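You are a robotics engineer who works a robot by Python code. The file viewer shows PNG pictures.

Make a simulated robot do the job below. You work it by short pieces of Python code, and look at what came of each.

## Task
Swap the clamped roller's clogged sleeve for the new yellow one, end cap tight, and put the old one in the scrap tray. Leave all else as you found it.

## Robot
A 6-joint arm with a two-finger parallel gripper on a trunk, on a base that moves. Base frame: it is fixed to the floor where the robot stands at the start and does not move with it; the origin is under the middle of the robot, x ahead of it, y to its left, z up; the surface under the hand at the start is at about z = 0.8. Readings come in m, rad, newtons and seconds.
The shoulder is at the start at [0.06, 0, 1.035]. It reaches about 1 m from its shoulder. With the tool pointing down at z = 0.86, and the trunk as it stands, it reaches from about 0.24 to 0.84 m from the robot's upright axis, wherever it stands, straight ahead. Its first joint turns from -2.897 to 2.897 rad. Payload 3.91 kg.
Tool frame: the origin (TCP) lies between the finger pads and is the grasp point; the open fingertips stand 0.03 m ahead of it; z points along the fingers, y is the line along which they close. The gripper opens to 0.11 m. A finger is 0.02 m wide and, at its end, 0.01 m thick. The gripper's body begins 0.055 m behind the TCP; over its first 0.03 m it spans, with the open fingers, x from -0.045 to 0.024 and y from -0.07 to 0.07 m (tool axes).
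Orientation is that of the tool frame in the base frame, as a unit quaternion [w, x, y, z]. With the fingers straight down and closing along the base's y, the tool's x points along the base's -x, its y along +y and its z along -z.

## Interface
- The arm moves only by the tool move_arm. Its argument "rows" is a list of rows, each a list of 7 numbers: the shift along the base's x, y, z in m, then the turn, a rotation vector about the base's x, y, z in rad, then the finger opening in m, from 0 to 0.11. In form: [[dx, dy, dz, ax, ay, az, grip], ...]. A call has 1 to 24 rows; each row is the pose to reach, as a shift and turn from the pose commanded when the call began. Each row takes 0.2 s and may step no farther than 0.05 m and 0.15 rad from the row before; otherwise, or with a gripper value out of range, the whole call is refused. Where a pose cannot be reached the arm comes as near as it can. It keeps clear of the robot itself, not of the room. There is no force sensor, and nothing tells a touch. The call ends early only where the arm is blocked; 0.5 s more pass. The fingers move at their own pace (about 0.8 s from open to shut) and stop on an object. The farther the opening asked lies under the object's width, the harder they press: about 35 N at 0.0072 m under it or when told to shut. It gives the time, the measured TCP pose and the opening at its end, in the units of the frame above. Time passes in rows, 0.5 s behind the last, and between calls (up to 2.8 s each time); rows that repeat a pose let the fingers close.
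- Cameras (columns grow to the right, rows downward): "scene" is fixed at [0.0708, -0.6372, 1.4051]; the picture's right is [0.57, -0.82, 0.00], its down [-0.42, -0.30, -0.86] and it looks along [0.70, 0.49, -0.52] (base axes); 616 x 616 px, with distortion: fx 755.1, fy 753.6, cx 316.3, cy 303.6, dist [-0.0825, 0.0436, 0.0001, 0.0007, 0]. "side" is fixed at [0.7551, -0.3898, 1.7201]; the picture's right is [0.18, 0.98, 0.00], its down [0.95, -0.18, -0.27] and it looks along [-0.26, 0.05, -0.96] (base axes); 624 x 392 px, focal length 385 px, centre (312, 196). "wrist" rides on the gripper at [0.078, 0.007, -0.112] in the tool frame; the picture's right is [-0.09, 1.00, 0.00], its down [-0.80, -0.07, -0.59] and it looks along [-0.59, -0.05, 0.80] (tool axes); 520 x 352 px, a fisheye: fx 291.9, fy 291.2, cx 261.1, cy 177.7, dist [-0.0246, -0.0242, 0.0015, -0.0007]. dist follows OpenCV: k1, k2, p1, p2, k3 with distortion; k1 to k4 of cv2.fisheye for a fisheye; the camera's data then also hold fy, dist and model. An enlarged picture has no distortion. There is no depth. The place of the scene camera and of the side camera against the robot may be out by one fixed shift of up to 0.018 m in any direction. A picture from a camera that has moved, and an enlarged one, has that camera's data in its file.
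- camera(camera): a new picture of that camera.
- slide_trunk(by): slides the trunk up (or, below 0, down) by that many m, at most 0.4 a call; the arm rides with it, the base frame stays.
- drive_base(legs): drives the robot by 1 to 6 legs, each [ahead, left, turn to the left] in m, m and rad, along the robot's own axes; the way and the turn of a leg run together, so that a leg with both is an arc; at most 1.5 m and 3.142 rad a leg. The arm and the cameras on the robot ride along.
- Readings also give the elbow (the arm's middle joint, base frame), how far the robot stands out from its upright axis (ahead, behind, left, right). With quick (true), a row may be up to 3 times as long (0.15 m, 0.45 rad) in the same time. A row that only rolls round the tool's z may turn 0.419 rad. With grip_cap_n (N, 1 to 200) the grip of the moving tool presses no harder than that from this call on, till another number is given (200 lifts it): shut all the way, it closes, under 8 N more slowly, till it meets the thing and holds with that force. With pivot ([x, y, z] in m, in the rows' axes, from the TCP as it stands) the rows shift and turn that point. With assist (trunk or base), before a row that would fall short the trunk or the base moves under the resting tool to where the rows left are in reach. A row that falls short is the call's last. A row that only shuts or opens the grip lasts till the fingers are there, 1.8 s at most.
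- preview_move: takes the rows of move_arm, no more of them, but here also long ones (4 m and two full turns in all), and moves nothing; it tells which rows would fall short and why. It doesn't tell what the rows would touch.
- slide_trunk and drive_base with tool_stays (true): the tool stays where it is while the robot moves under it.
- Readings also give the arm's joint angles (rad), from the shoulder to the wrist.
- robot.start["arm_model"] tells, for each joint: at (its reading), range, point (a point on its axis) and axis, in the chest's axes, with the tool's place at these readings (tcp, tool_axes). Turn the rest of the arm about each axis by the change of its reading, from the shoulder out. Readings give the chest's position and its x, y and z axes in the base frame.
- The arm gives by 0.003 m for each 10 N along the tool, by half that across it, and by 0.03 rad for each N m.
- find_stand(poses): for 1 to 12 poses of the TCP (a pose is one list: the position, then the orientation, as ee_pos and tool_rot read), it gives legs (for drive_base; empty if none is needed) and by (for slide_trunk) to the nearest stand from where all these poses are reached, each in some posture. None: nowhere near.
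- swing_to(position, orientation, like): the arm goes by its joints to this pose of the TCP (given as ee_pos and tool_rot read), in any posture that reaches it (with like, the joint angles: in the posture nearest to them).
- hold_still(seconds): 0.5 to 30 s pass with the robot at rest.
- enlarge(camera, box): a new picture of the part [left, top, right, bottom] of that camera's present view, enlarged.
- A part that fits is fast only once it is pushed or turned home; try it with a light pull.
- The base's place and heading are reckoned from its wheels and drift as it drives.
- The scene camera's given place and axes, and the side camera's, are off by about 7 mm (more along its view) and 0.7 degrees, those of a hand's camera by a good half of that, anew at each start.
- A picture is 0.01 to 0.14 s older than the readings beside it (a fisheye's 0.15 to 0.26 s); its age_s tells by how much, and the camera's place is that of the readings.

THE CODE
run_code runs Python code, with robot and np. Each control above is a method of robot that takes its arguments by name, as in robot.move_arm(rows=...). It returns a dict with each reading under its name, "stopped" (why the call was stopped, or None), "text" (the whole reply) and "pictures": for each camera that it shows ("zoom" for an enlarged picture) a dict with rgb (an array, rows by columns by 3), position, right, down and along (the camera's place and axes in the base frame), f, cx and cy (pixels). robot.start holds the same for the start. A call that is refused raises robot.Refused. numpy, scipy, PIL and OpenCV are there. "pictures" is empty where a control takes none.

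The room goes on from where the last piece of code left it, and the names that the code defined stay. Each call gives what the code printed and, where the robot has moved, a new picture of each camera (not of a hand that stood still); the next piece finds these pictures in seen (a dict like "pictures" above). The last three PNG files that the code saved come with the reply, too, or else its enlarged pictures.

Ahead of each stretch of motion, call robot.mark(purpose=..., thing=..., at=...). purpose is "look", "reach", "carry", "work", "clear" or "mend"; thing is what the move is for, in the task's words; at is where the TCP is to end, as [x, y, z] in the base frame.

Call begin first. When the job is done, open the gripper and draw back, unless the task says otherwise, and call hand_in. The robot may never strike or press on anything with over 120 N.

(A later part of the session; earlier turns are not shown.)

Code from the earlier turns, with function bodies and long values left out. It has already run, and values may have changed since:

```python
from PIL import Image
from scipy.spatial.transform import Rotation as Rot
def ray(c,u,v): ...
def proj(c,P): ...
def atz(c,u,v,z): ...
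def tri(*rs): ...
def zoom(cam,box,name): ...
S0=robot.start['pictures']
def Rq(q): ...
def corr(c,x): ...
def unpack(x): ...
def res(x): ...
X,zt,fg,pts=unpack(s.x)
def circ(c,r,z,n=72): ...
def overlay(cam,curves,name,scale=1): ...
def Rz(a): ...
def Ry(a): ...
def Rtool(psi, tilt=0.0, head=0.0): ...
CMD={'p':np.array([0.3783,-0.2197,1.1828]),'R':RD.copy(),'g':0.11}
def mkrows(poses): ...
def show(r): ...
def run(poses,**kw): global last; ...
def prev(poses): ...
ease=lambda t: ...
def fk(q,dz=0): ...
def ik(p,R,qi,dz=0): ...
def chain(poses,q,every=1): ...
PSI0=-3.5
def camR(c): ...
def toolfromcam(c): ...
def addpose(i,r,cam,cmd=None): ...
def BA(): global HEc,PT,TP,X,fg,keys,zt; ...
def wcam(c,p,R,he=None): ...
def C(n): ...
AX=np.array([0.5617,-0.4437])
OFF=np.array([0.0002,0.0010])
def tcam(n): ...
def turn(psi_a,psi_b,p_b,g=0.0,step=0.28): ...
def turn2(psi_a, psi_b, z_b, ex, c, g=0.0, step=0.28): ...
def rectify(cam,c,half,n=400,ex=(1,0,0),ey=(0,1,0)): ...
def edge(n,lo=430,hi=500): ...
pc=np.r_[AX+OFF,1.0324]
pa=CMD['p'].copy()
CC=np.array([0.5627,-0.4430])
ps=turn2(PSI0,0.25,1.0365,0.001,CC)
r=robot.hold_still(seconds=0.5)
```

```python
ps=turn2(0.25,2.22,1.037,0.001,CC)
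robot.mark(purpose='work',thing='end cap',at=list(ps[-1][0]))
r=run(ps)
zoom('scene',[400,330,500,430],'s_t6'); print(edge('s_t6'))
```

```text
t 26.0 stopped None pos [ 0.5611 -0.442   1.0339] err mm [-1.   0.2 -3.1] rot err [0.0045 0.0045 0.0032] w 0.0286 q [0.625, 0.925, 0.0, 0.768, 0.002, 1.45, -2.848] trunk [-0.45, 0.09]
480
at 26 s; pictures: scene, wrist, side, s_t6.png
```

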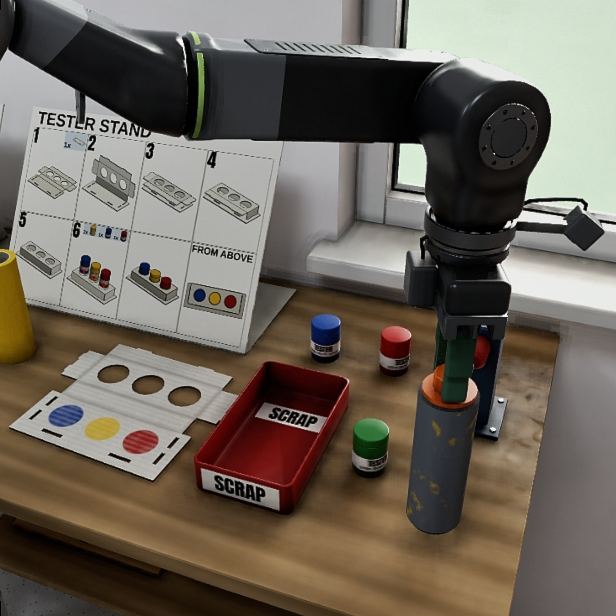

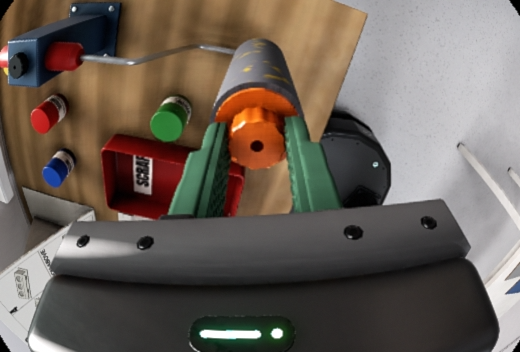

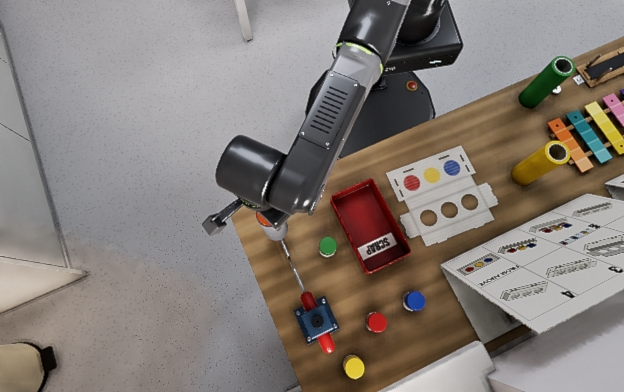

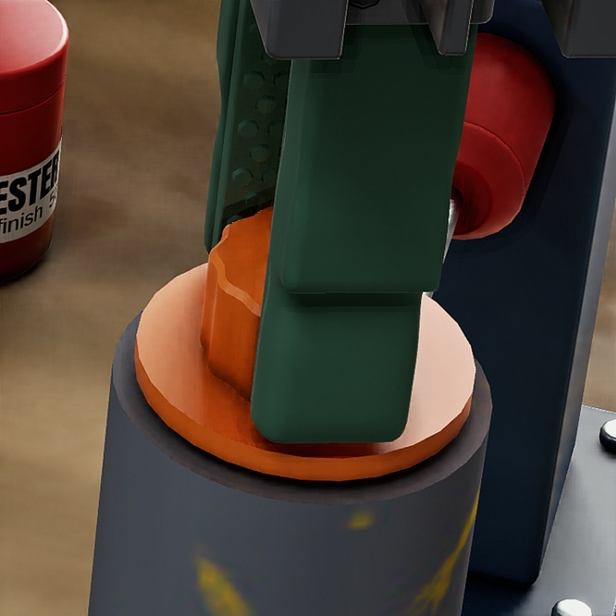

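```python
def regrip(psi_a,psi_b,z):
    pc=np.r_[CC,z]; pa=CMD['p'].copy(); pa[2]=z
    ps=[(pa,CMD['R'],0.0),(pa,CMD['R'],0.042)]
    old=CMD['p']; CMD['p']=pa; ps+=turn(psi_a,psi_b,pc,g=0.042,step=0.39); CMD['p']=old
    ps.append((pc,Rtool(psi_b),0.0)); return ps
robot.mark(purpose='work',thing='end cap',at=list(np.r_[CC,1.0333]))
r=run(regrip(2.22,PSI0,1.0333))
ps=turn2(PSI0,0.25,1.0375,0.0003,CC)
robot.mark(purpose='work',thing='end cap',at=list(ps[-1][0]))
r=run(ps)
zoom('wrist',[180,70,340,230],'w_t7'); zoom('scene',[400,330,500,430],'s_t7'); print(edge('s_t7'))
```

```text
t 31.2 stopped None pos [ 0.5613 -0.4425  1.0336] err mm [-1.4  0.5  0.3] rot err [ 0.0004  0.002  -0.0015] w 0.0286 q [0.627, 0.929, 0.0, 0.764, 0.0, 1.45, 2.876] trunk [-0.45, 0.09]
t 34.6 stopped None pos [ 0.5627 -0.4433  1.0337] err mm [-0.3 -0.4 -3.8] rot err [0.0017 0.0022 0.0007] w 0.0286 q [0.625, 0.923, 0.0, 0.77, 0.0, 1.447, -0.874] trunk [-0.45, 0.09]
476
at 35 s; pictures: scene, wrist, side, w_t7.png, s_t7.png
```

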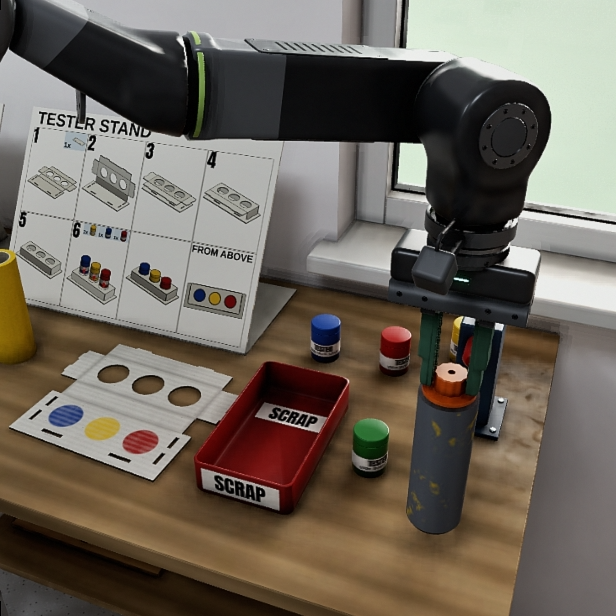

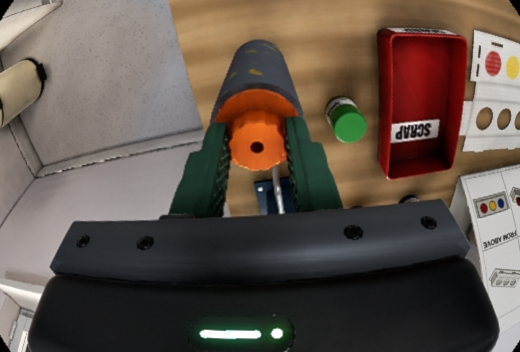

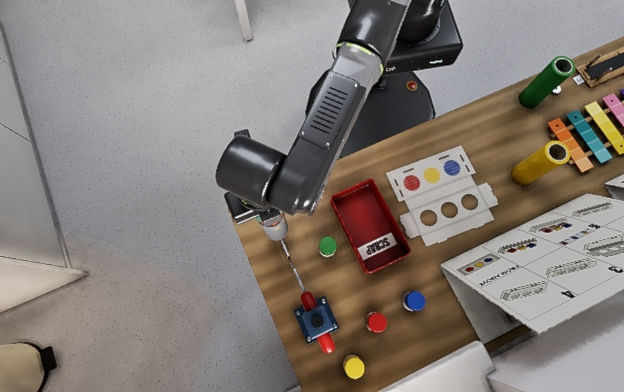

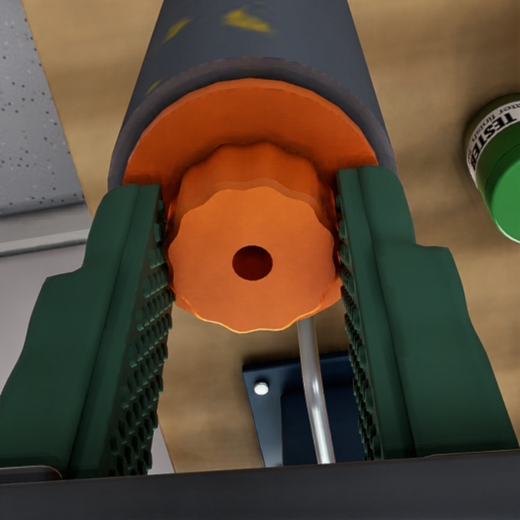

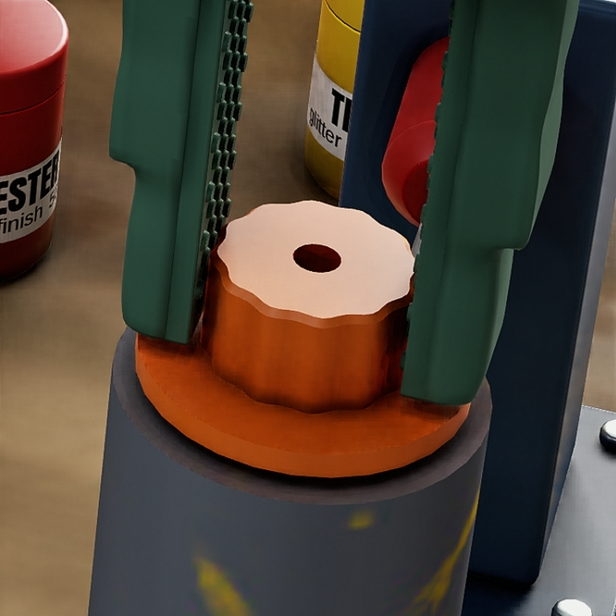

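```python
TURNS=2*5.72/(2*np.pi)+3.75/(2*np.pi)
def zcap(): return 1.0314+0.001*TURNS   # TCP height that matches the thread
def stroke(a,b):
    global TURNS
    TURNS+=(b-a)/(2*np.pi)
    ps=turn2(a,b,zcap()+0.004,0.0003,CC)
    robot.mark(purpose='work',thing='end cap',at=list(ps[-1][0]))
    r=run(ps); zoom('scene',[400,330,500,430],'s_t'); e=edge('s_t',400); rise=(489-e)/5.6
    print('turns',round(TURNS,2),'rise',round(rise,2))
    return rise>TURNS+1.5
free=stroke(0.25,2.22)
if not free:
    robot.mark(purpose='work',thing='end cap',at=list(np.r_[CC,zcap()]))
    run(regrip(2.22,PSI0,zcap()))
    free=stroke(PSI0,0.25)
print(free)
```

```text
t 36.7 stopped None pos [ 0.5622 -0.4431  1.0341] err mm [-0.3 -0.3 -4. ] rot err [0.0009 0.0063 0.0015] w 0.0286 q [0.625, 0.925, 0.0, 0.766, -0.002, 1.452, -2.847] trunk [-0.45, 0.09]
turns 2.73 rise 2.5
t 42.0 stopped None pos [ 0.5631 -0.4437  1.0338] err mm [ 0.4 -0.7 -0.3] rot err [ 0.002  -0.0004 -0.0054] w 0.0286 q [0.625, 0.927, 0.0, 0.763, 0.0, 1.45, 2.878] trunk [-0.45, 0.09]
t 45.4 stopped None pos [ 0.5624 -0.4436  1.0342] err mm [-0.6 -0.7 -4.5] rot err [ 0.0035  0.0045 -0.0013] w 0.0286 q [0.625, 0.925, 0.0, 0.763, -0.002, 1.457, -0.874] trunk [-0.45, 0.09]
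turns 3.33 rise 3.04
False
at 45 s; pictures: scene, wrist, side, s_t.png
```

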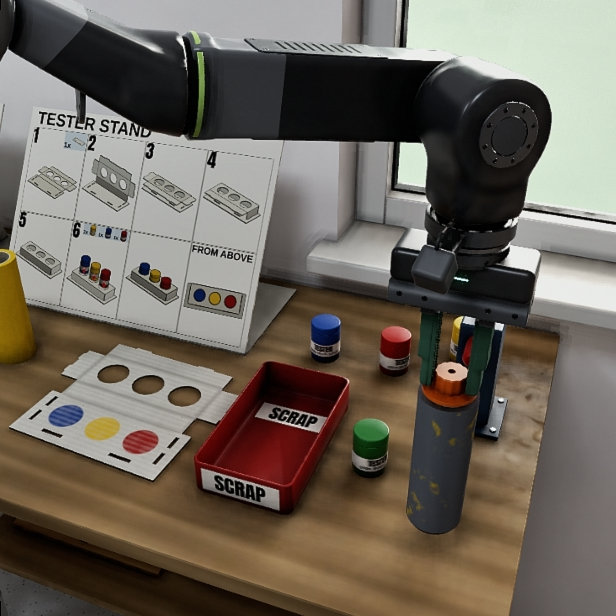

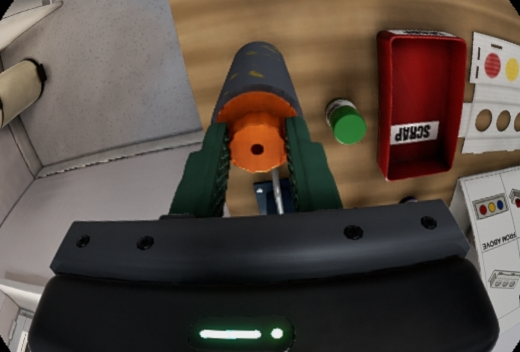

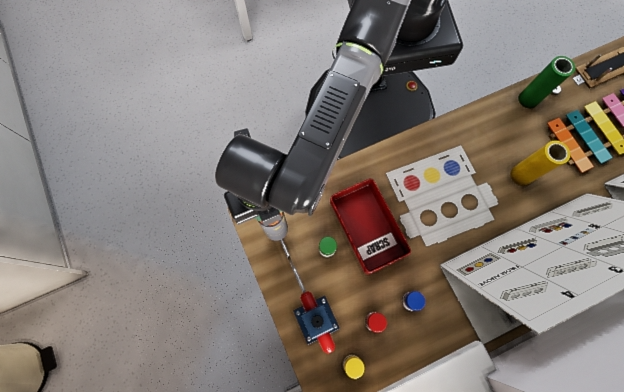

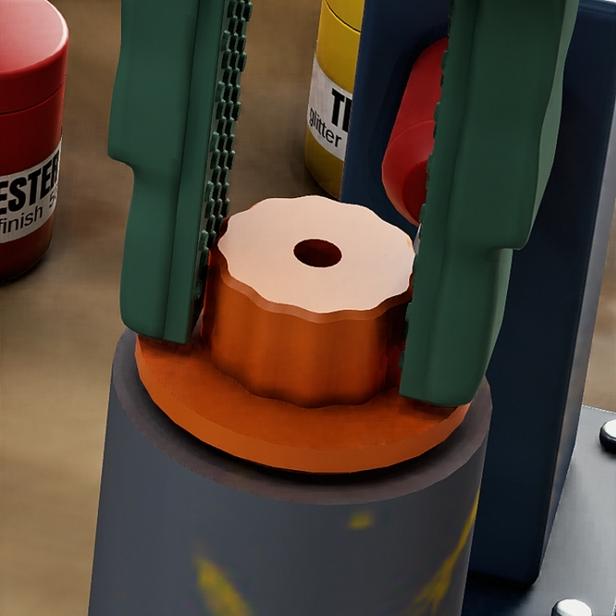

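```python
def zcap(): return 1.0324+0.001*TURNS
def stroke(a,b):
    global TURNS
    TURNS+=(b-a)/(2*np.pi)
    ps=turn2(a,b,zcap()+0.003,0.0002,CC)
    robot.mark(purpose='work',thing='end cap',at=list(ps[-1][0]))
    r=run(ps); zoom('scene',[400,330,500,430],'s_t'); e=edge('s_t',400); rise=(489-e)/5.3
    print('turns',round(TURNS,2),'rise',round(rise,2))
    return rise>TURNS+1.3
free=stroke(0.25,2.22)
if not free:
    robot.mark(purpose='work',thing='end cap',at=list(np.r_[CC,zcap()]))
    run(regrip(2.22,PSI0,zcap()))
    free=stroke(PSI0,0.25)
print(free)
```

```text
t 47.5 stopped None pos [ 0.5628 -0.4449  1.0351] err mm [ 0.2 -2.1 -3.9] rot err [-0.0036  0.0018  0.0041] w 0.0286 q [0.625, 0.92, 0.0, 0.77, -0.003, 1.447, -2.848] trunk [-0.45, 0.09]
turns 3.64 rise 3.21
t 52.8 stopped None pos [ 0.5628 -0.4446  1.0355] err mm [ 0.1 -1.6 -0.5] rot err [ 0.0004  0.002  -0.0054] w 0.0291 q [0.625, 0.925, 0.0, 0.761, 0.0, 1.454, 2.88] trunk [-0.45, 0.09]
t 56.2 stopped None pos [ 0.5624 -0.4441  1.0401] err mm [-0.5 -1.1  0.5] rot err [-0.0022  0.0017 -0.0013] w 0.0291 q [0.623, 0.923, 0.0, 0.756, -0.005, 1.463, -0.873] trunk [-0.45, 0.09]
turns 4.24 rise 3.02
False
at 56 s; pictures: scene, wrist, side, s_t.png
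```

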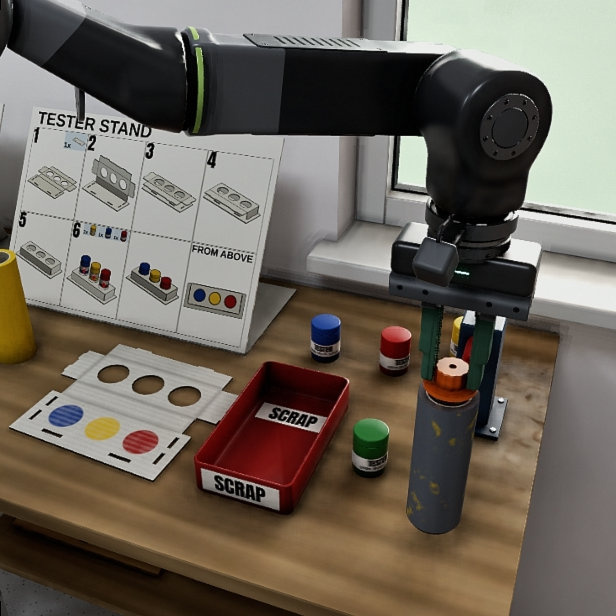

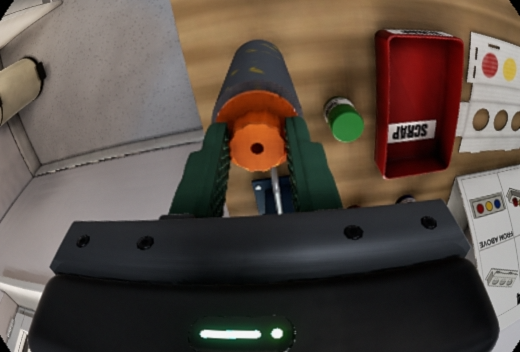

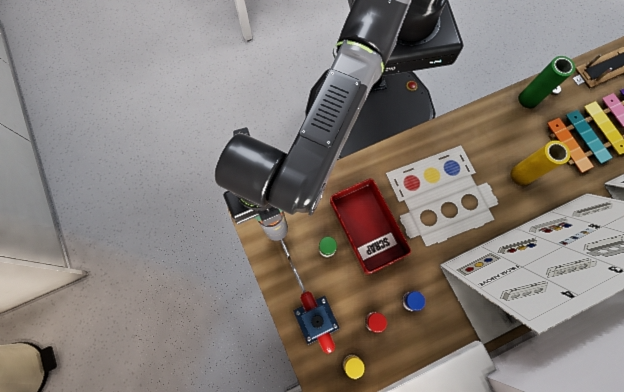

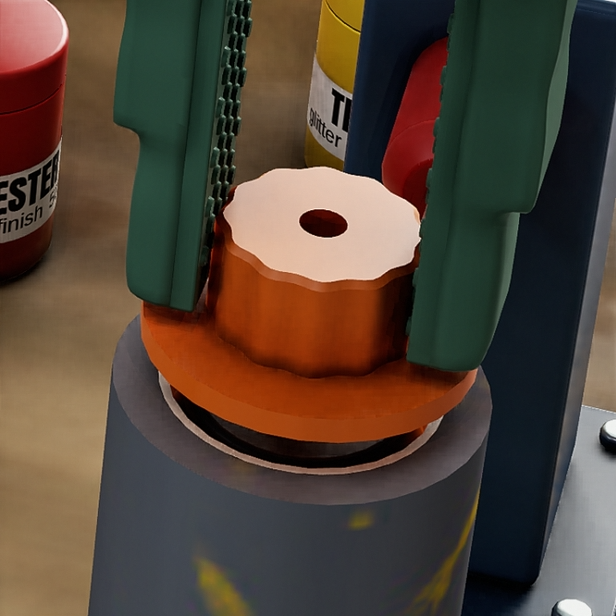

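```python
H=0.25; U=np.array([np.cos(H),np.sin(H)]); V=np.array([-np.sin(H),np.cos(H)])
uv=lambda p:(round(float(p[:2]@U),4),round(float(p[:2]@V),4))
xy=lambda u,v:u*U+v*V
Sd=corr(S0['side'],X['side']); Ss=corr(S0['scene'],X['scene'])
print('corner',uv(atz(C('d_cap'),47,112,0.8)),'edge',uv(atz(C('d_cap'),305,0,0.8)),uv(atz(C('d_tray'),0,68,0.8)),uv(atz(Sd,620,38,0.8)),'side edge',uv(atz(C('d_cap'),160,391,0.8)))
print('roller',uv(AX),'jar',uv(PT['grn']),'yellow',uv(PT['ytop']))
for a,b in [((243,57),(399,300)),((475,108),(252,376)),((313,409),(132,122)),((41,333),(268,58))]:
    p,e=tri(ray(C('s_tray'),*a),ray(C('d_tray'),*b)); print(uv(p),p[2].round(4))
# rectified top view of the tray rim plane
im=rectify(C('d_tray'),np.r_[xy(0.515,-0.37),0.843],0.125,n=500,ex=np.r_[V,0],ey=np.r_[U,0]); Image.fromarray(im).save('o1.png')
im=rectify(C('s_tray'),np.r_[xy(0.515,-0.37),0.843],0.125,n=500,ex=np.r_[V,0],ey=np.r_[U,0]); Image.fromarray(im).save('o2.png')
zoom('wrist',[180,70,340,230],'w_free'); print('cap in tool',atz(tcam('w_free'),252,266,0.0165))
```

```text
corner (0.3264, -0.6573) edge (0.3264, -0.5465) (0.3258, -0.49) (0.3273, 0.5323) side edge (0.4474, -0.6581)
roller (0.4345, -0.5689) jar (0.5201, -0.4778) yellow (0.5569, 0.0495)
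(0.6118, -0.3106) 0.8437
(0.6148, -0.4246) 0.8424
(0.4177, -0.424) 0.8434
(0.4158, -0.3123) 0.8454
cap in tool [-4.77842486e-05 -4.00188552e-05  1.65000000e-02]
at 56 s; pictures: o1.png, o2.png, w_free.png
```

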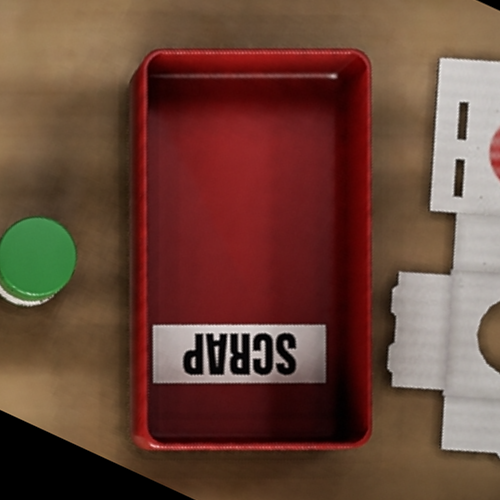

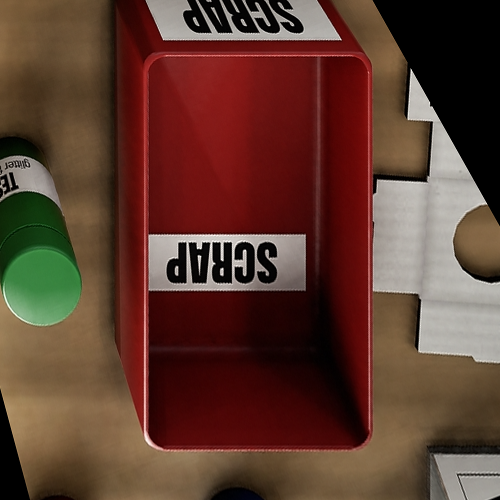

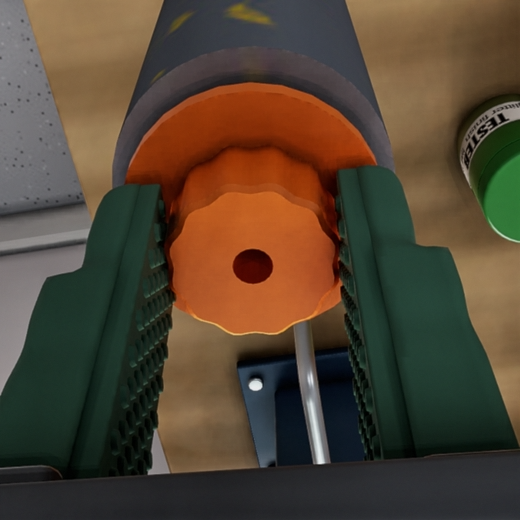

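```python
from scipy.interpolate import PchipInterpolator
from scipy.spatial.transform import Slerp
def spline(ways,n=None,vmax=0.035,wmax=0.13,ease_frac=0.2):
    """ways: list of (p,R,g) after the current command; smooth path through them, eased at both ends"""
    W=[(CMD['p'],CMD['R'],CMD['g'])]+list(ways)
    P=np.array([w[0] for w in W]); Rs=Rot.from_matrix(np.array([w[1] for w in W])); G=np.array([w[2] for w in W])
    d=[max(np.linalg.norm(P[i+1]-P[i])/vmax,(Rs[i+1]*Rs[i].inv()).magnitude()/wmax,1e-3) for i in range(len(W)-1)]
    s=np.r_[0,np.cumsum(d)]; f=PchipInterpolator(s,P); sl=Slerp(s,Rs)
    n=n or int(np.ceil(s[-1]/(1-ease_frac)))+1
    tt=(np.arange(n)+0.5)/n; w=np.minimum(1,np.minimum(tt,1-tt)/ease_frac+0.1); ss=np.minimum(np.cumsum(w)/w.sum()*s[-1],s[-1])
    return [(f(x),sl(x).as_matrix(),float(np.interp(x,s,G))) for x in ss]
def steps(ps):
    P=np.array([CMD['p']]+[p[0] for p in ps]); Rs=Rot.from_matrix(np.array([CMD['R']]+[p[1] for p in ps]))
    print(len(ps),'rows; max step',np.linalg.norm(np.diff(P,axis=0),axis=1).max().round(4),(Rs[1:]*Rs[:-1].inv()).magnitude().max().round(3))
SPOT=xy(0.378,-0.455); Rh=Rtool(H)
ways=[(np.r_[CMD['p'][:2],1.065],Rh,0),(np.r_[xy(0.405,-0.51),1.07],Rh,0),(np.r_[SPOT,1.01],Rh,0),(np.r_[SPOT,0.86],Rh,0)]
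ps=spline(ways); steps(ps)
for p in ps: print(uv(p[0]),p[0][2].round(3))
robot.mark(purpose='carry',thing='end cap',at=list(np.r_[SPOT,0.836]))
r=run(ps)
zoom('scene',[400,340,500,440],'s_core'); zoom('scene',[290,490,410,610],'s_capair'); zoom('side',[220,190,320,253],'d_core')
```

```text
13 rows; max step 0.037 0.0
(0.4358, -0.5684) 1.051
(0.4356, -0.5681) 1.066
(0.4233, -0.5449) 1.069
(0.4061, -0.5122) 1.07
(0.3938, -0.4874) 1.061
(0.3826, -0.4645) 1.036
(0.378, -0.455) 1.009
(0.378, -0.455) 0.983
(0.378, -0.455) 0.956
(0.378, -0.455) 0.926
(0.378, -0.455) 0.893
(0.378, -0.455) 0.87
(0.378, -0.455) 0.86
t 59.1 stopped None pos [ 0.4798 -0.3473  0.8612] err mm [1.  0.  1.2] rot err [-0.0045  0.0035 -0.0013] w 0.0291 q [0.571, 0.892, 0.0, 1.407, -0.005, 0.841, -0.813] trunk [-0.45, 0.09]
at 59 s; pictures: scene, wrist, side, s_core.png, s_capair.png, d_core.png
```

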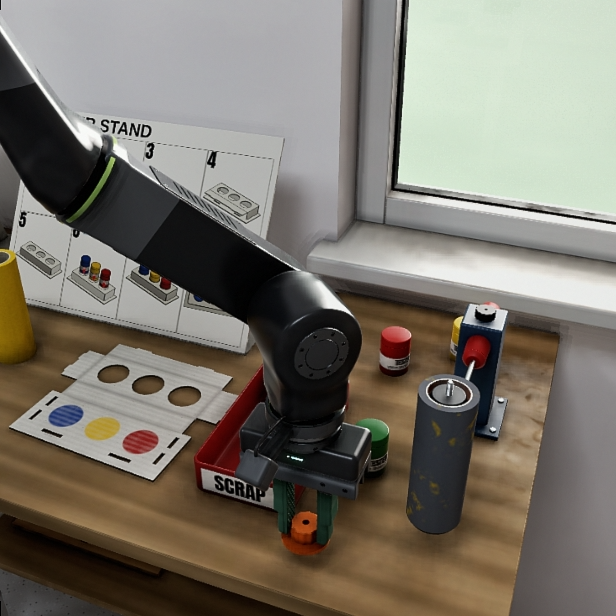

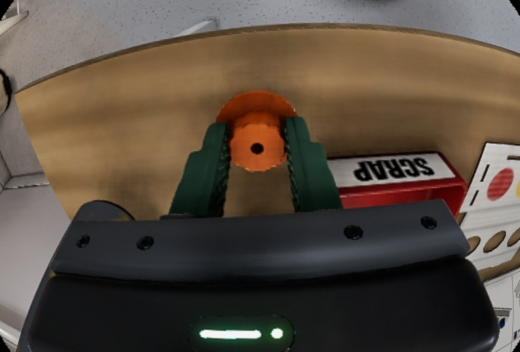

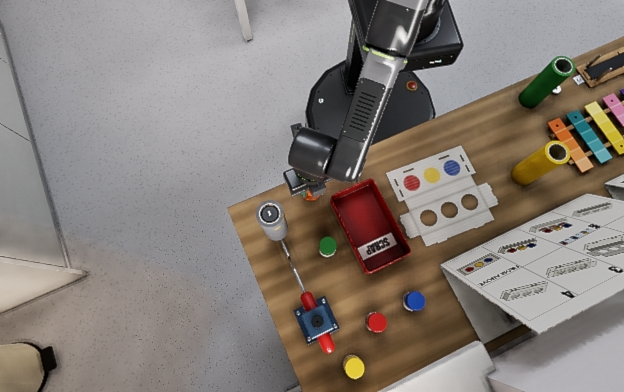

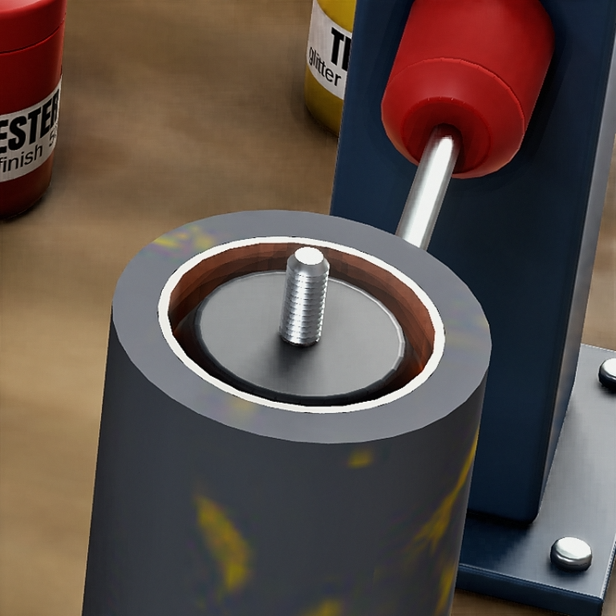

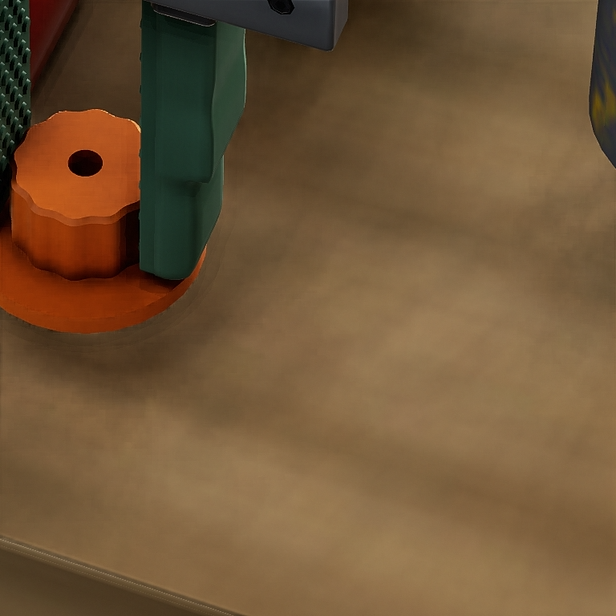

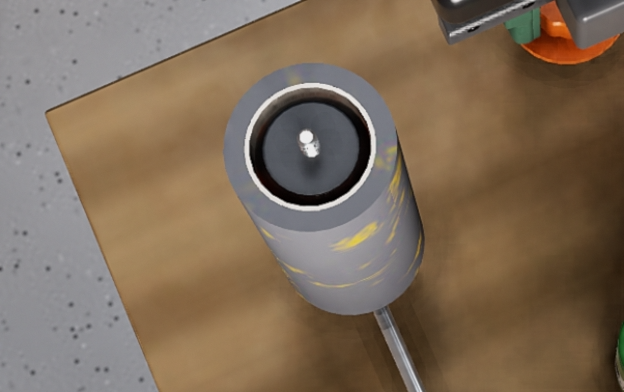

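```python
print('rod top',tri(ray(C('s_core'),309.5,256),ray(C('d_core'),306.5,136)), 'rod foot',atz(C('s_core'),300,335,0.993))
for nm,a,b in[('board foot',(245,353),(441,265)),('board top',(284,138),(538,333))]:
    p,e=tri(ray(Ss,*a),ray(Sd,*b)); print(nm,uv(p),p[2].round(3),np.round(e,4))
o,d=ray(tcam('w_g1'),447,247); print('finger step',o+d*(0.01-o[0])/d[0]); o,d=ray(tcam('w_g1'),510,420); print('finger upper',o+d*(0.01-o[0])/d[0])
TILT=1.05; Rg=Rtool(H,TILT,H); zt_=Rg[:,2]
AXC=np.array([0.5622,-0.4433])   # roller axis as commanded
GS=np.r_[AXC,0.957]-0.012*zt_
PRE=GS-np.r_[0.068*U,-0.025]
print(uv(GS),GS[2],uv(PRE),PRE[2])
sv=dict(CMD); CMD['p']=np.r_[SPOT,0.8358]; CMD['g']=0.05
ways=[(np.r_[SPOT,0.885],Rh,0.052),(np.r_[xy(0.358,-0.49),0.965],Rtool(H,0.55,H),0.075),(PRE,Rg,0.088)]
ps=spline(ways); steps(ps); qq=chain(ps,np.array(r['joint angles']),2)
for p in ps: print(uv(p[0]),p[0][2].round(3))
CMD.update(sv)
```

```text
rod top (array([ 0.5613686 , -0.44365209,  1.00687991]), [np.float64(0.00023646447453546743), np.float64(0.00023646447453553639)]) rod foot [ 0.56102556 -0.44409319  0.993     ]
board foot (0.6675, -0.2522) 0.805 [0.0012 0.0012]
board top (0.8148, -0.2548) 1.065 [0.0001 0.0001]
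finger step [0.01       0.02895558 0.00070038]
finger upper [ 0.01        0.0293191  -0.03699208]
(0.4246, -0.5686) 0.9629708525747007 (0.3566, -0.5686) 0.9879708525747007
13 rows; max step 0.0251 0.113
0 [ 0.479 -0.347  0.846] [ 0.57  0.92  0.    1.4   0.    0.81 -0.82] 0.0 margin 1.14
2 [ 0.479 -0.348  0.893] [ 0.58  0.83  0.    1.4   0.04  0.88 -0.86] 0.0 margin 1.13
4 [ 0.474 -0.359  0.932] [ 0.68  0.74  0.    1.41  0.28  0.85 -1.1 ] 0.0 margin 1.16
6 [ 0.468 -0.38   0.96 ] [ 0.8   0.71  0.    1.39  0.56  0.87 -1.38] 0.0 margin 1.14
8 [ 0.47  -0.406  0.976] [ 0.92  0.73  0.    1.34  0.84  0.95 -1.64] 0.0 margin 1.06
10 [ 0.48  -0.442  0.986] [ 1.02  0.81  0.    1.24  1.08  1.07 -1.82] 0.0 margin 0.94
12 [ 0.486 -0.463  0.988] [ 1.06  0.87  0.    1.17  1.18  1.13 -1.88] 0.0 margin 0.87
(0.378, -0.455) 0.846
(0.378, -0.455) 0.868
(0.3778, -0.4553) 0.893
(0.375, -0.4587) 0.914
(0.3702, -0.4653) 0.932
(0.3646, -0.4742) 0.948
(0.3598, -0.4844) 0.96
(0.3569, -0.4954) 0.969
(0.3554, -0.5097) 0.976
(0.355, -0.5272) 0.982
(0.3555, -0.5473) 0.986
(0.3562, -0.562) 0.988
(0.3566, -0.5686) 0.988
at 59 s; pictures: none, as the robot has not moved
```

```python
pd=np.r_[SPOT,0.8358]
run([(np.r_[SPOT,0.848],Rh,0),(np.r_[SPOT,0.839],Rh,0),(pd,Rh,0),(pd,Rh,0)])
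robot.mark(purpose='clear',thing='end cap',at=list(np.r_[SPOT,0.885]))
run([(pd,Rh,0.05)])
zoom('scene',[250,490,370,610],'s_capdown')
ways=[(np.r_[SPOT,0.885],Rh,0.052),(np.r_[xy(0.358,-0.49),0.965],Rtool(H,0.55,H),0.075),(PRE,Rg,0.088),(GS,Rg,0.08)]
ps=spline(ways); steps(ps)
for p in ps[-8:]: print(uv(p[0]),p[0][2].round(3),round(p[2],3))
robot.mark(purpose='reach',thing='clogged sleeve',at=list(GS))
r=run(ps)
zoom('scene',[370,330,520,480],'s_gs')
```

```text
t 60.0 stopped None pos [ 0.479  -0.3484  0.8362] err mm [ 0.2 -1.1  0.4] rot err [-0.0025  0.0037 -0.0013] w 0.0291 q [0.571, 0.935, 0.0, 1.41, -0.005, 0.794, -0.815] trunk [-0.45, 0.09]
t 60.8 stopped None pos [ 0.4797 -0.3472  0.8361] err mm [0.9 0.1 0.3] rot err [-0.0025  0.0037 -0.0053] w 0.0497 q [0.571, 0.939, 0.0, 1.408, -0.005, 0.794, -0.815] trunk [-0.45, 0.09]
16 rows; max step 0.028 0.112
(0.3544, -0.5095) 0.974 0.078
(0.3518, -0.5325) 0.98 0.081
(0.3514, -0.554) 0.985 0.084
(0.3547, -0.5673) 0.988 0.087
(0.3676, -0.5702) 0.985 0.086
(0.3938, -0.5712) 0.975 0.083
(0.4148, -0.5699) 0.967 0.081
(0.4246, -0.5686) 0.963 0.08
t 64.4 stopped None pos [ 0.5508 -0.4471  0.9639] err mm [-1.3 -1.2  0.9] rot err [0.0001 0.0055 0.0007] w 0.081 q [0.953, 0.929, 0.0, 1.121, 1.213, 1.038, -1.854] trunk [-0.45, 0.09]
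at 64 s; pictures: scene, wrist, side, s_capdown.png, s_gs.png
```

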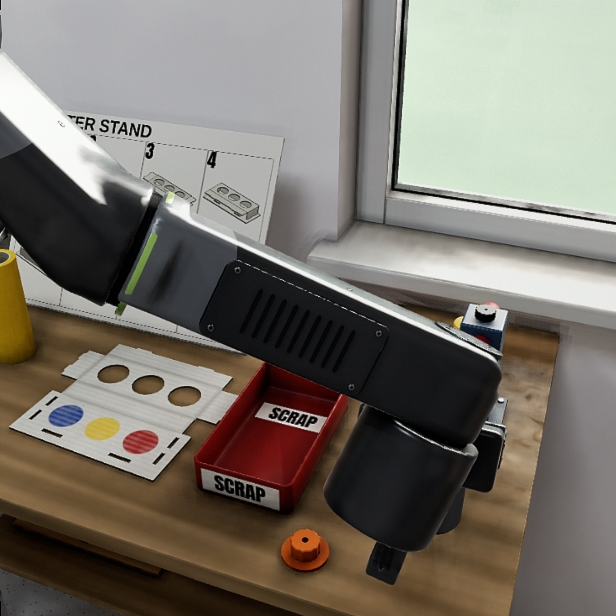

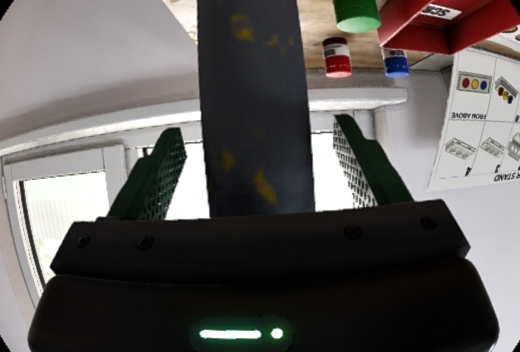

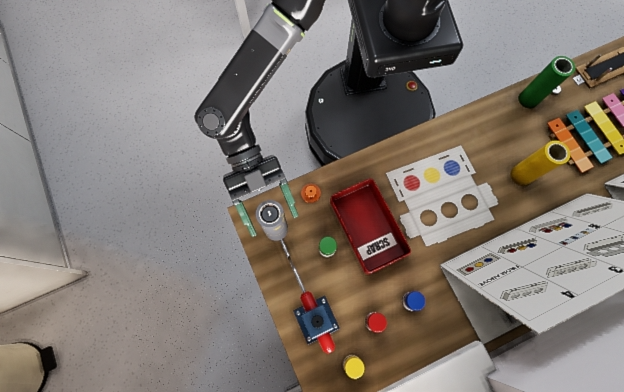

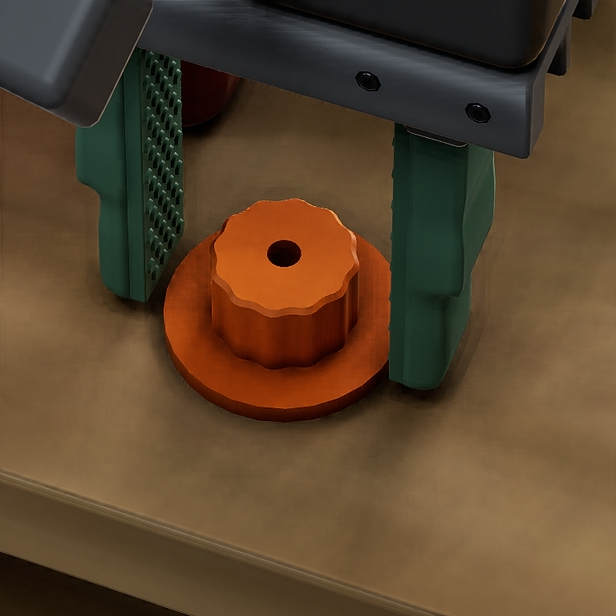

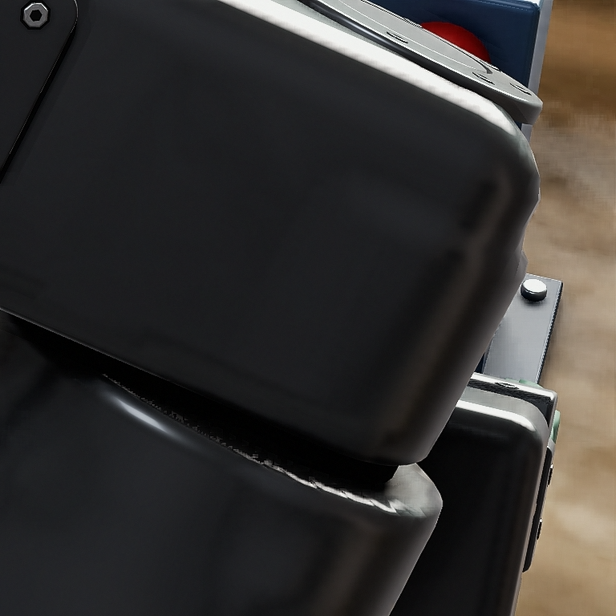

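```python
run([(GS,Rg,0.0)])
robot.mark(purpose='work',thing='clogged sleeve',at=list(GS+[0,0,0.185]))
r=run([(GS+[0,0,d],Rg,0.0) for d in(0.003,0.008,0.014,0.02)])
zoom('side',[205,150,325,260],'d_pull')
```

```text
t 65.7 stopped None pos [ 0.5504 -0.4476  0.9638] err mm [-1.7 -1.7  0.8] rot err [-0.0004  0.0037 -0.0021] w 0.0527 q [0.953, 0.93, 0.0, 1.119, 1.213, 1.04, -1.85] trunk [-0.45, 0.09]
t 66.9 stopped None pos [ 0.5514 -0.4457  0.9832] err mm [-0.7  0.2  0.2] rot err [ 0.0007  0.0083 -0.0011] w 0.0527 q [0.951, 0.897, 0.0, 1.119, 1.194, 1.049, -1.813] trunk [-0.45, 0.09]
at 67 s; pictures: scene, wrist, side, d_pull.png
```

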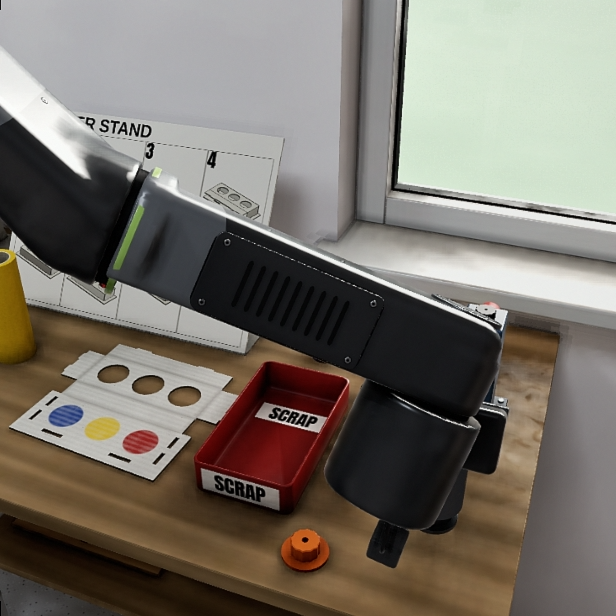

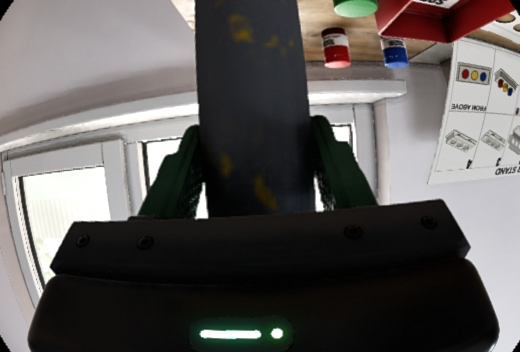

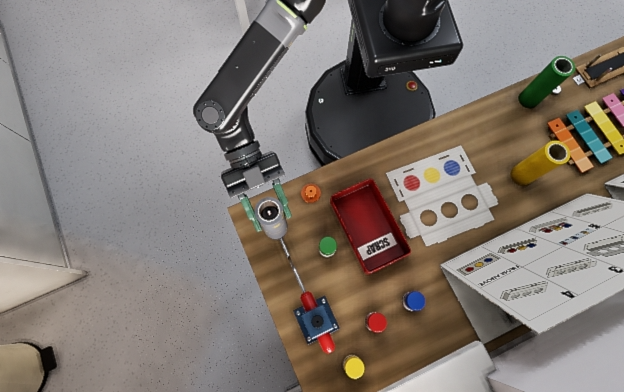

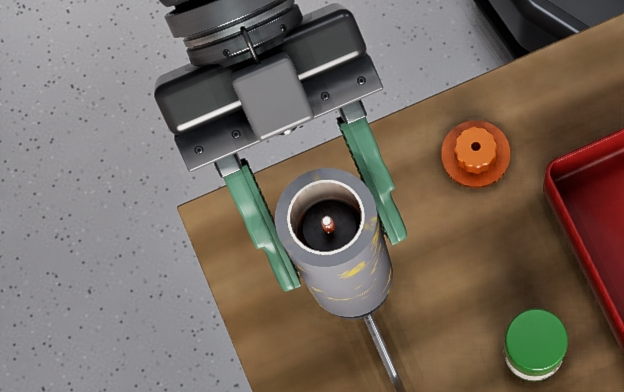

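```python
def slv(u,v,z,th,g=0.0):
    R=Rtool(H,TILT-th,H); return (np.r_[xy(u,v),z]-0.012*R[:,2],R,g)
top=GS+[0,0,0.182]
ps=spline([(top,Rg,0)],vmax=0.03); steps(ps)
r=run(ps)
ways=[slv(0.465,-0.49,1.135,0.4),slv(0.54,-0.378,0.99,1.28),slv(0.5525,-0.366,0.905,np.pi/2),slv(0.5525,-0.366,0.862,np.pi/2)]
ps=spline(ways,vmax=0.04,wmax=0.135,ease_frac=0.15); steps(ps)
chain(ps,np.array(r['joint angles']),3)
for p,R,g in ps:
    G=p+0.012*R[:,2]; a=R@Rg.T@np.array([0,0,-1.]); b=G+0.112*a
    print(uv(b),round(b[2]-0.027*np.hypot(a[0],a[1]),3),end='; ')
prev(ps)
```

```text
8 rows; max step 0.0237 0.0
t 68.9 stopped None pos [ 0.5525 -0.4473  1.1456] err mm [ 0.4 -1.4  0.6] rot err [0.0001 0.0055 0.0007] w 0.0527 q [0.937, 0.7, 0.0, 0.988, 1.051, 1.182, -1.478] trunk [-0.45, 0.09]
17 rows; max step 0.0361 0.115
0 [ 0.553 -0.438  1.145] [ 0.92  0.69  0.    1.    1.02  1.17 -1.45] 0.0 margin 0.84
3 [ 0.563 -0.372  1.145] [ 0.73  0.59  0.    1.07  0.64  1.13 -1.15] 0.0 margin 0.88
6 [ 0.581 -0.31   1.122] [ 0.52  0.6   0.    1.07  0.26  1.21 -0.83] 0.0 margin 0.79
9 [ 0.605 -0.257  1.057] [ 0.34  0.75  0.    1.03  0.01  1.35 -0.59] 0.0 margin 0.66
12 [ 0.625 -0.225  0.976] [ 0.22  0.98  0.    0.9  -0.15  1.56 -0.45] 0.0 margin 0.45
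15 [ 0.632 -0.216  0.883] [ 0.19  1.19  0.    0.8  -0.21  1.63 -0.4 ] 0.0 margin 0.38
16 [ 0.632 -0.216  0.872] [ 0.19  1.21  0.    0.8  -0.21  1.61 -0.39] 0.0 margin 0.39
(0.4337, -0.5612) 1.026; (0.4308, -0.5443) 1.023; (0.4268, -0.5209) 1.021; (0.4231, -0.4995) 1.021; (0.4199, -0.4805) 1.021; (0.4186, -0.462) 1.016; (0.419, -0.4442) 1.007; (0.4207, -0.4274) 0.995; (0.4233, -0.4121) 0.98; (0.4264, -0.3986) 0.964; (0.4296, -0.3874) 0.948; (0.4324, -0.3789) 0.934; (0.4359, -0.3723) 0.917; (0.4398, -0.3673) 0.894; (0.4405, -0.366) 0.869; (0.4405, -0.366) 0.845; (0.4405, -0.366) 0.835; every row is in reach
at 69 s; pictures: scene, wrist, side
```

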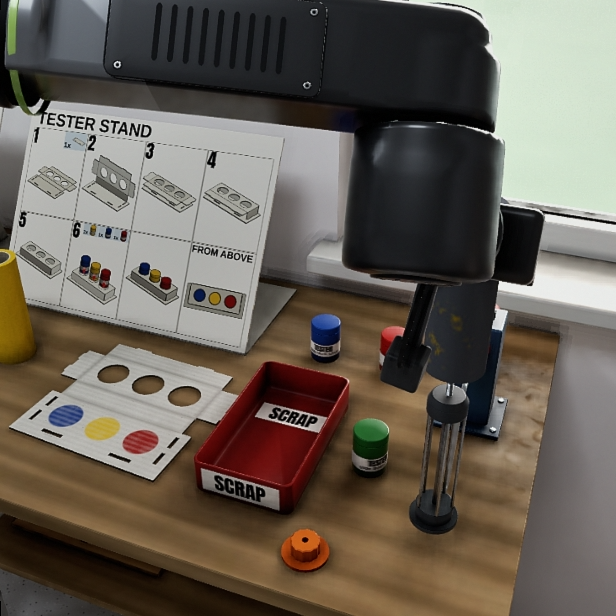

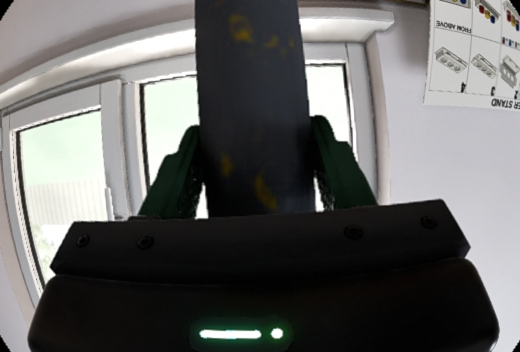

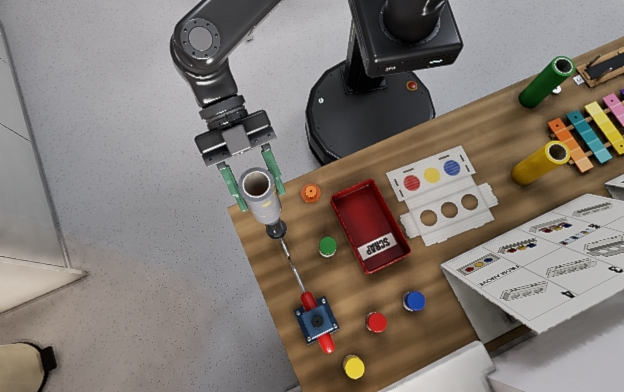

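```python
robot.mark(purpose='carry',thing='clogged sleeve',at=list(slv(0.5525,-0.366,0.8305,np.pi/2)[0]))
r=run(ps)
zoom('scene',[180,340,400,560],'s_lay'); zoom('scene',[385,370,495,540],'s_cage')
```

```text
t 72.7 stopped None pos [ 0.6324 -0.2173  0.873 ] err mm [ 0.7 -0.8  0.6] rot err [-0.0038 -0.0015  0.    ] w 0.0527 q [0.185, 1.197, 0.0, 0.813, -0.215, 1.607, -0.389] trunk [-0.45, 0.09]
at 73 s; pictures: scene, wrist, side, s_lay.png, s_cage.png
```

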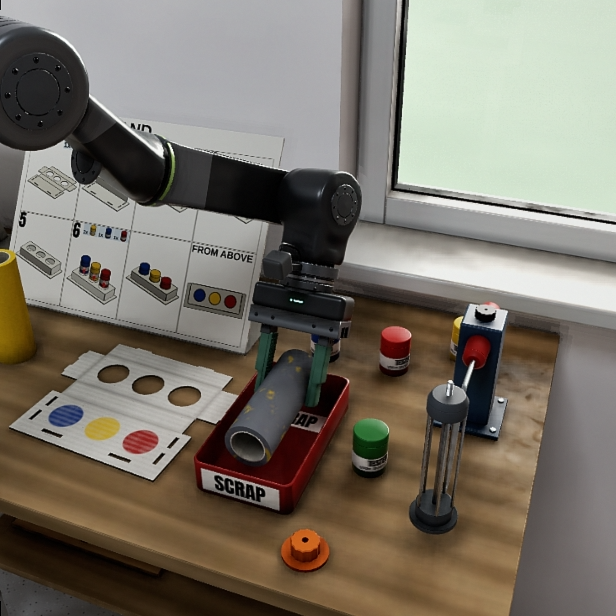

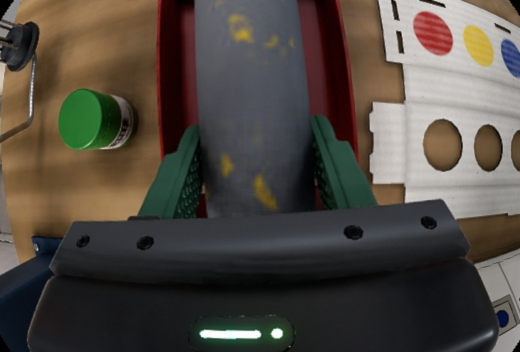

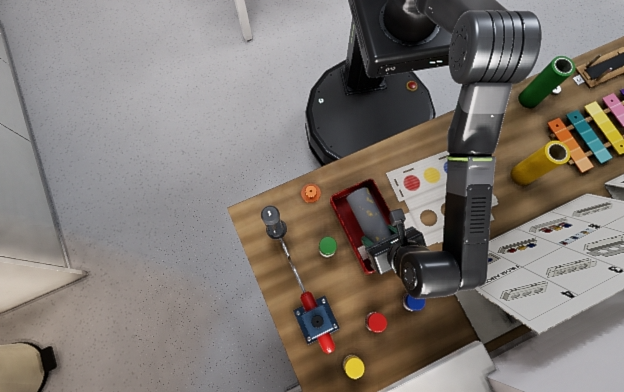

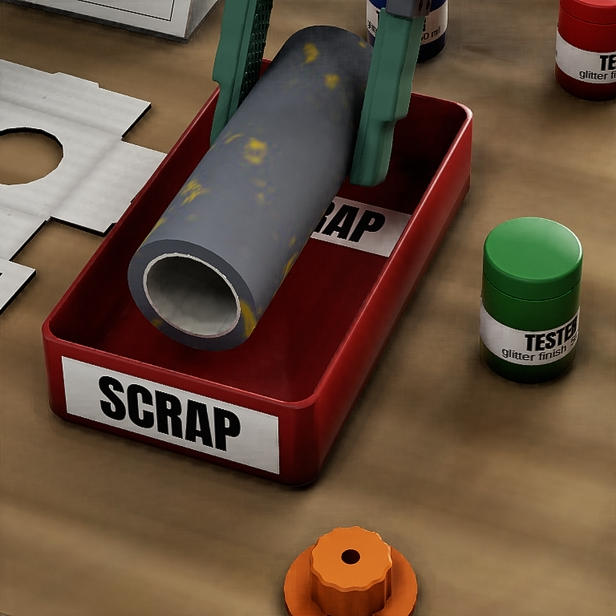

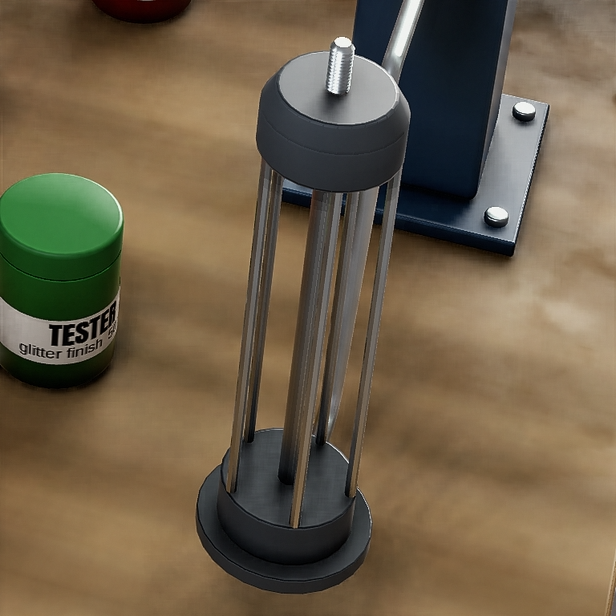

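```python
e=atz(C('s_lay'),192,295,0.862); print('near end',uv(e))
assert abs(uv(e)[0]-0.44)<0.008 and abs(uv(e)[1]+0.366)<0.005
ps=[slv(0.5525,-0.366,z,np.pi/2) for z in(0.852,0.840,0.833,0.8295,0.8295)]
run(ps)
robot.mark(purpose='clear',thing='clogged sleeve',at=list(slv(0.5625,-0.366,0.90,np.pi/2)[0]))
run([slv(0.5525,-0.366,0.8295,np.pi/2,0.064)])
YS=PT['ytop'][:2].copy()
ways=[slv(0.5625,-0.366,0.895,np.pi/2,0.064),(np.r_[xy(0.555,-0.27),0.995],Rtool(H,-0.25,H),0.072),(np.r_[xy(0.556,-0.06),1.025],Rh,0.082),(np.r_[YS,1.005],Rh,0.082)]
ps=spline(ways,vmax=0.042); steps(ps)
robot.mark(purpose='reach',thing='yellow sleeve',at=list(np.r_[YS,0.935]))
r=run(ps); r=robot.hold_still(seconds=0.5); show(r)
zoom('wrist',[170,30,350,210],'w_y1'); zoom('side',[490,110,610,200],'d_y1')
```

```text
near end (0.4395, -0.3659)
t 73.9 stopped None pos [ 0.6316 -0.2169  0.8413] err mm [-0.1 -0.4  1.4] rot err [-0.0051  0.0047 -0.0018] w 0.0527 q [0.185, 1.244, 0.0, 0.812, -0.215, 1.566, -0.379] trunk [-0.45, 0.09]
t 74.8 stopped None pos [ 0.6314 -0.2164  0.8395] err mm [-0.3  0.1 -0.4] rot err [ 0.0015  0.0031 -0.0016] w 0.0638 q [0.185, 1.244, 0.0, 0.813, -0.213, 1.564, -0.38] trunk [-0.45, 0.09]
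17 rows; max step 0.0418 0.075
t 79.7 stopped None pos [0.5266 0.1846 1.0047] err mm [-0.7 -1.1 -0.3] rot err [-0.0025  0.0037  0.0007] w 0.082 q [-0.504, 0.597, 0.0, 1.445, 0.002, 1.103, 0.255] trunk [-0.45, 0.09]
t 80.2 stopped None pos [0.5267 0.1846 1.0047] err mm [-0.6 -1.1 -0.3] rot err [-0.0025  0.0037  0.0007] w 0.082 q [-0.504, 0.597, 0.0, 1.445, 0.002, 1.103, 0.255] trunk [-0.45, 0.09]
at 80 s; pictures: scene, wrist, side, w_y1.png, d_y1.png
```

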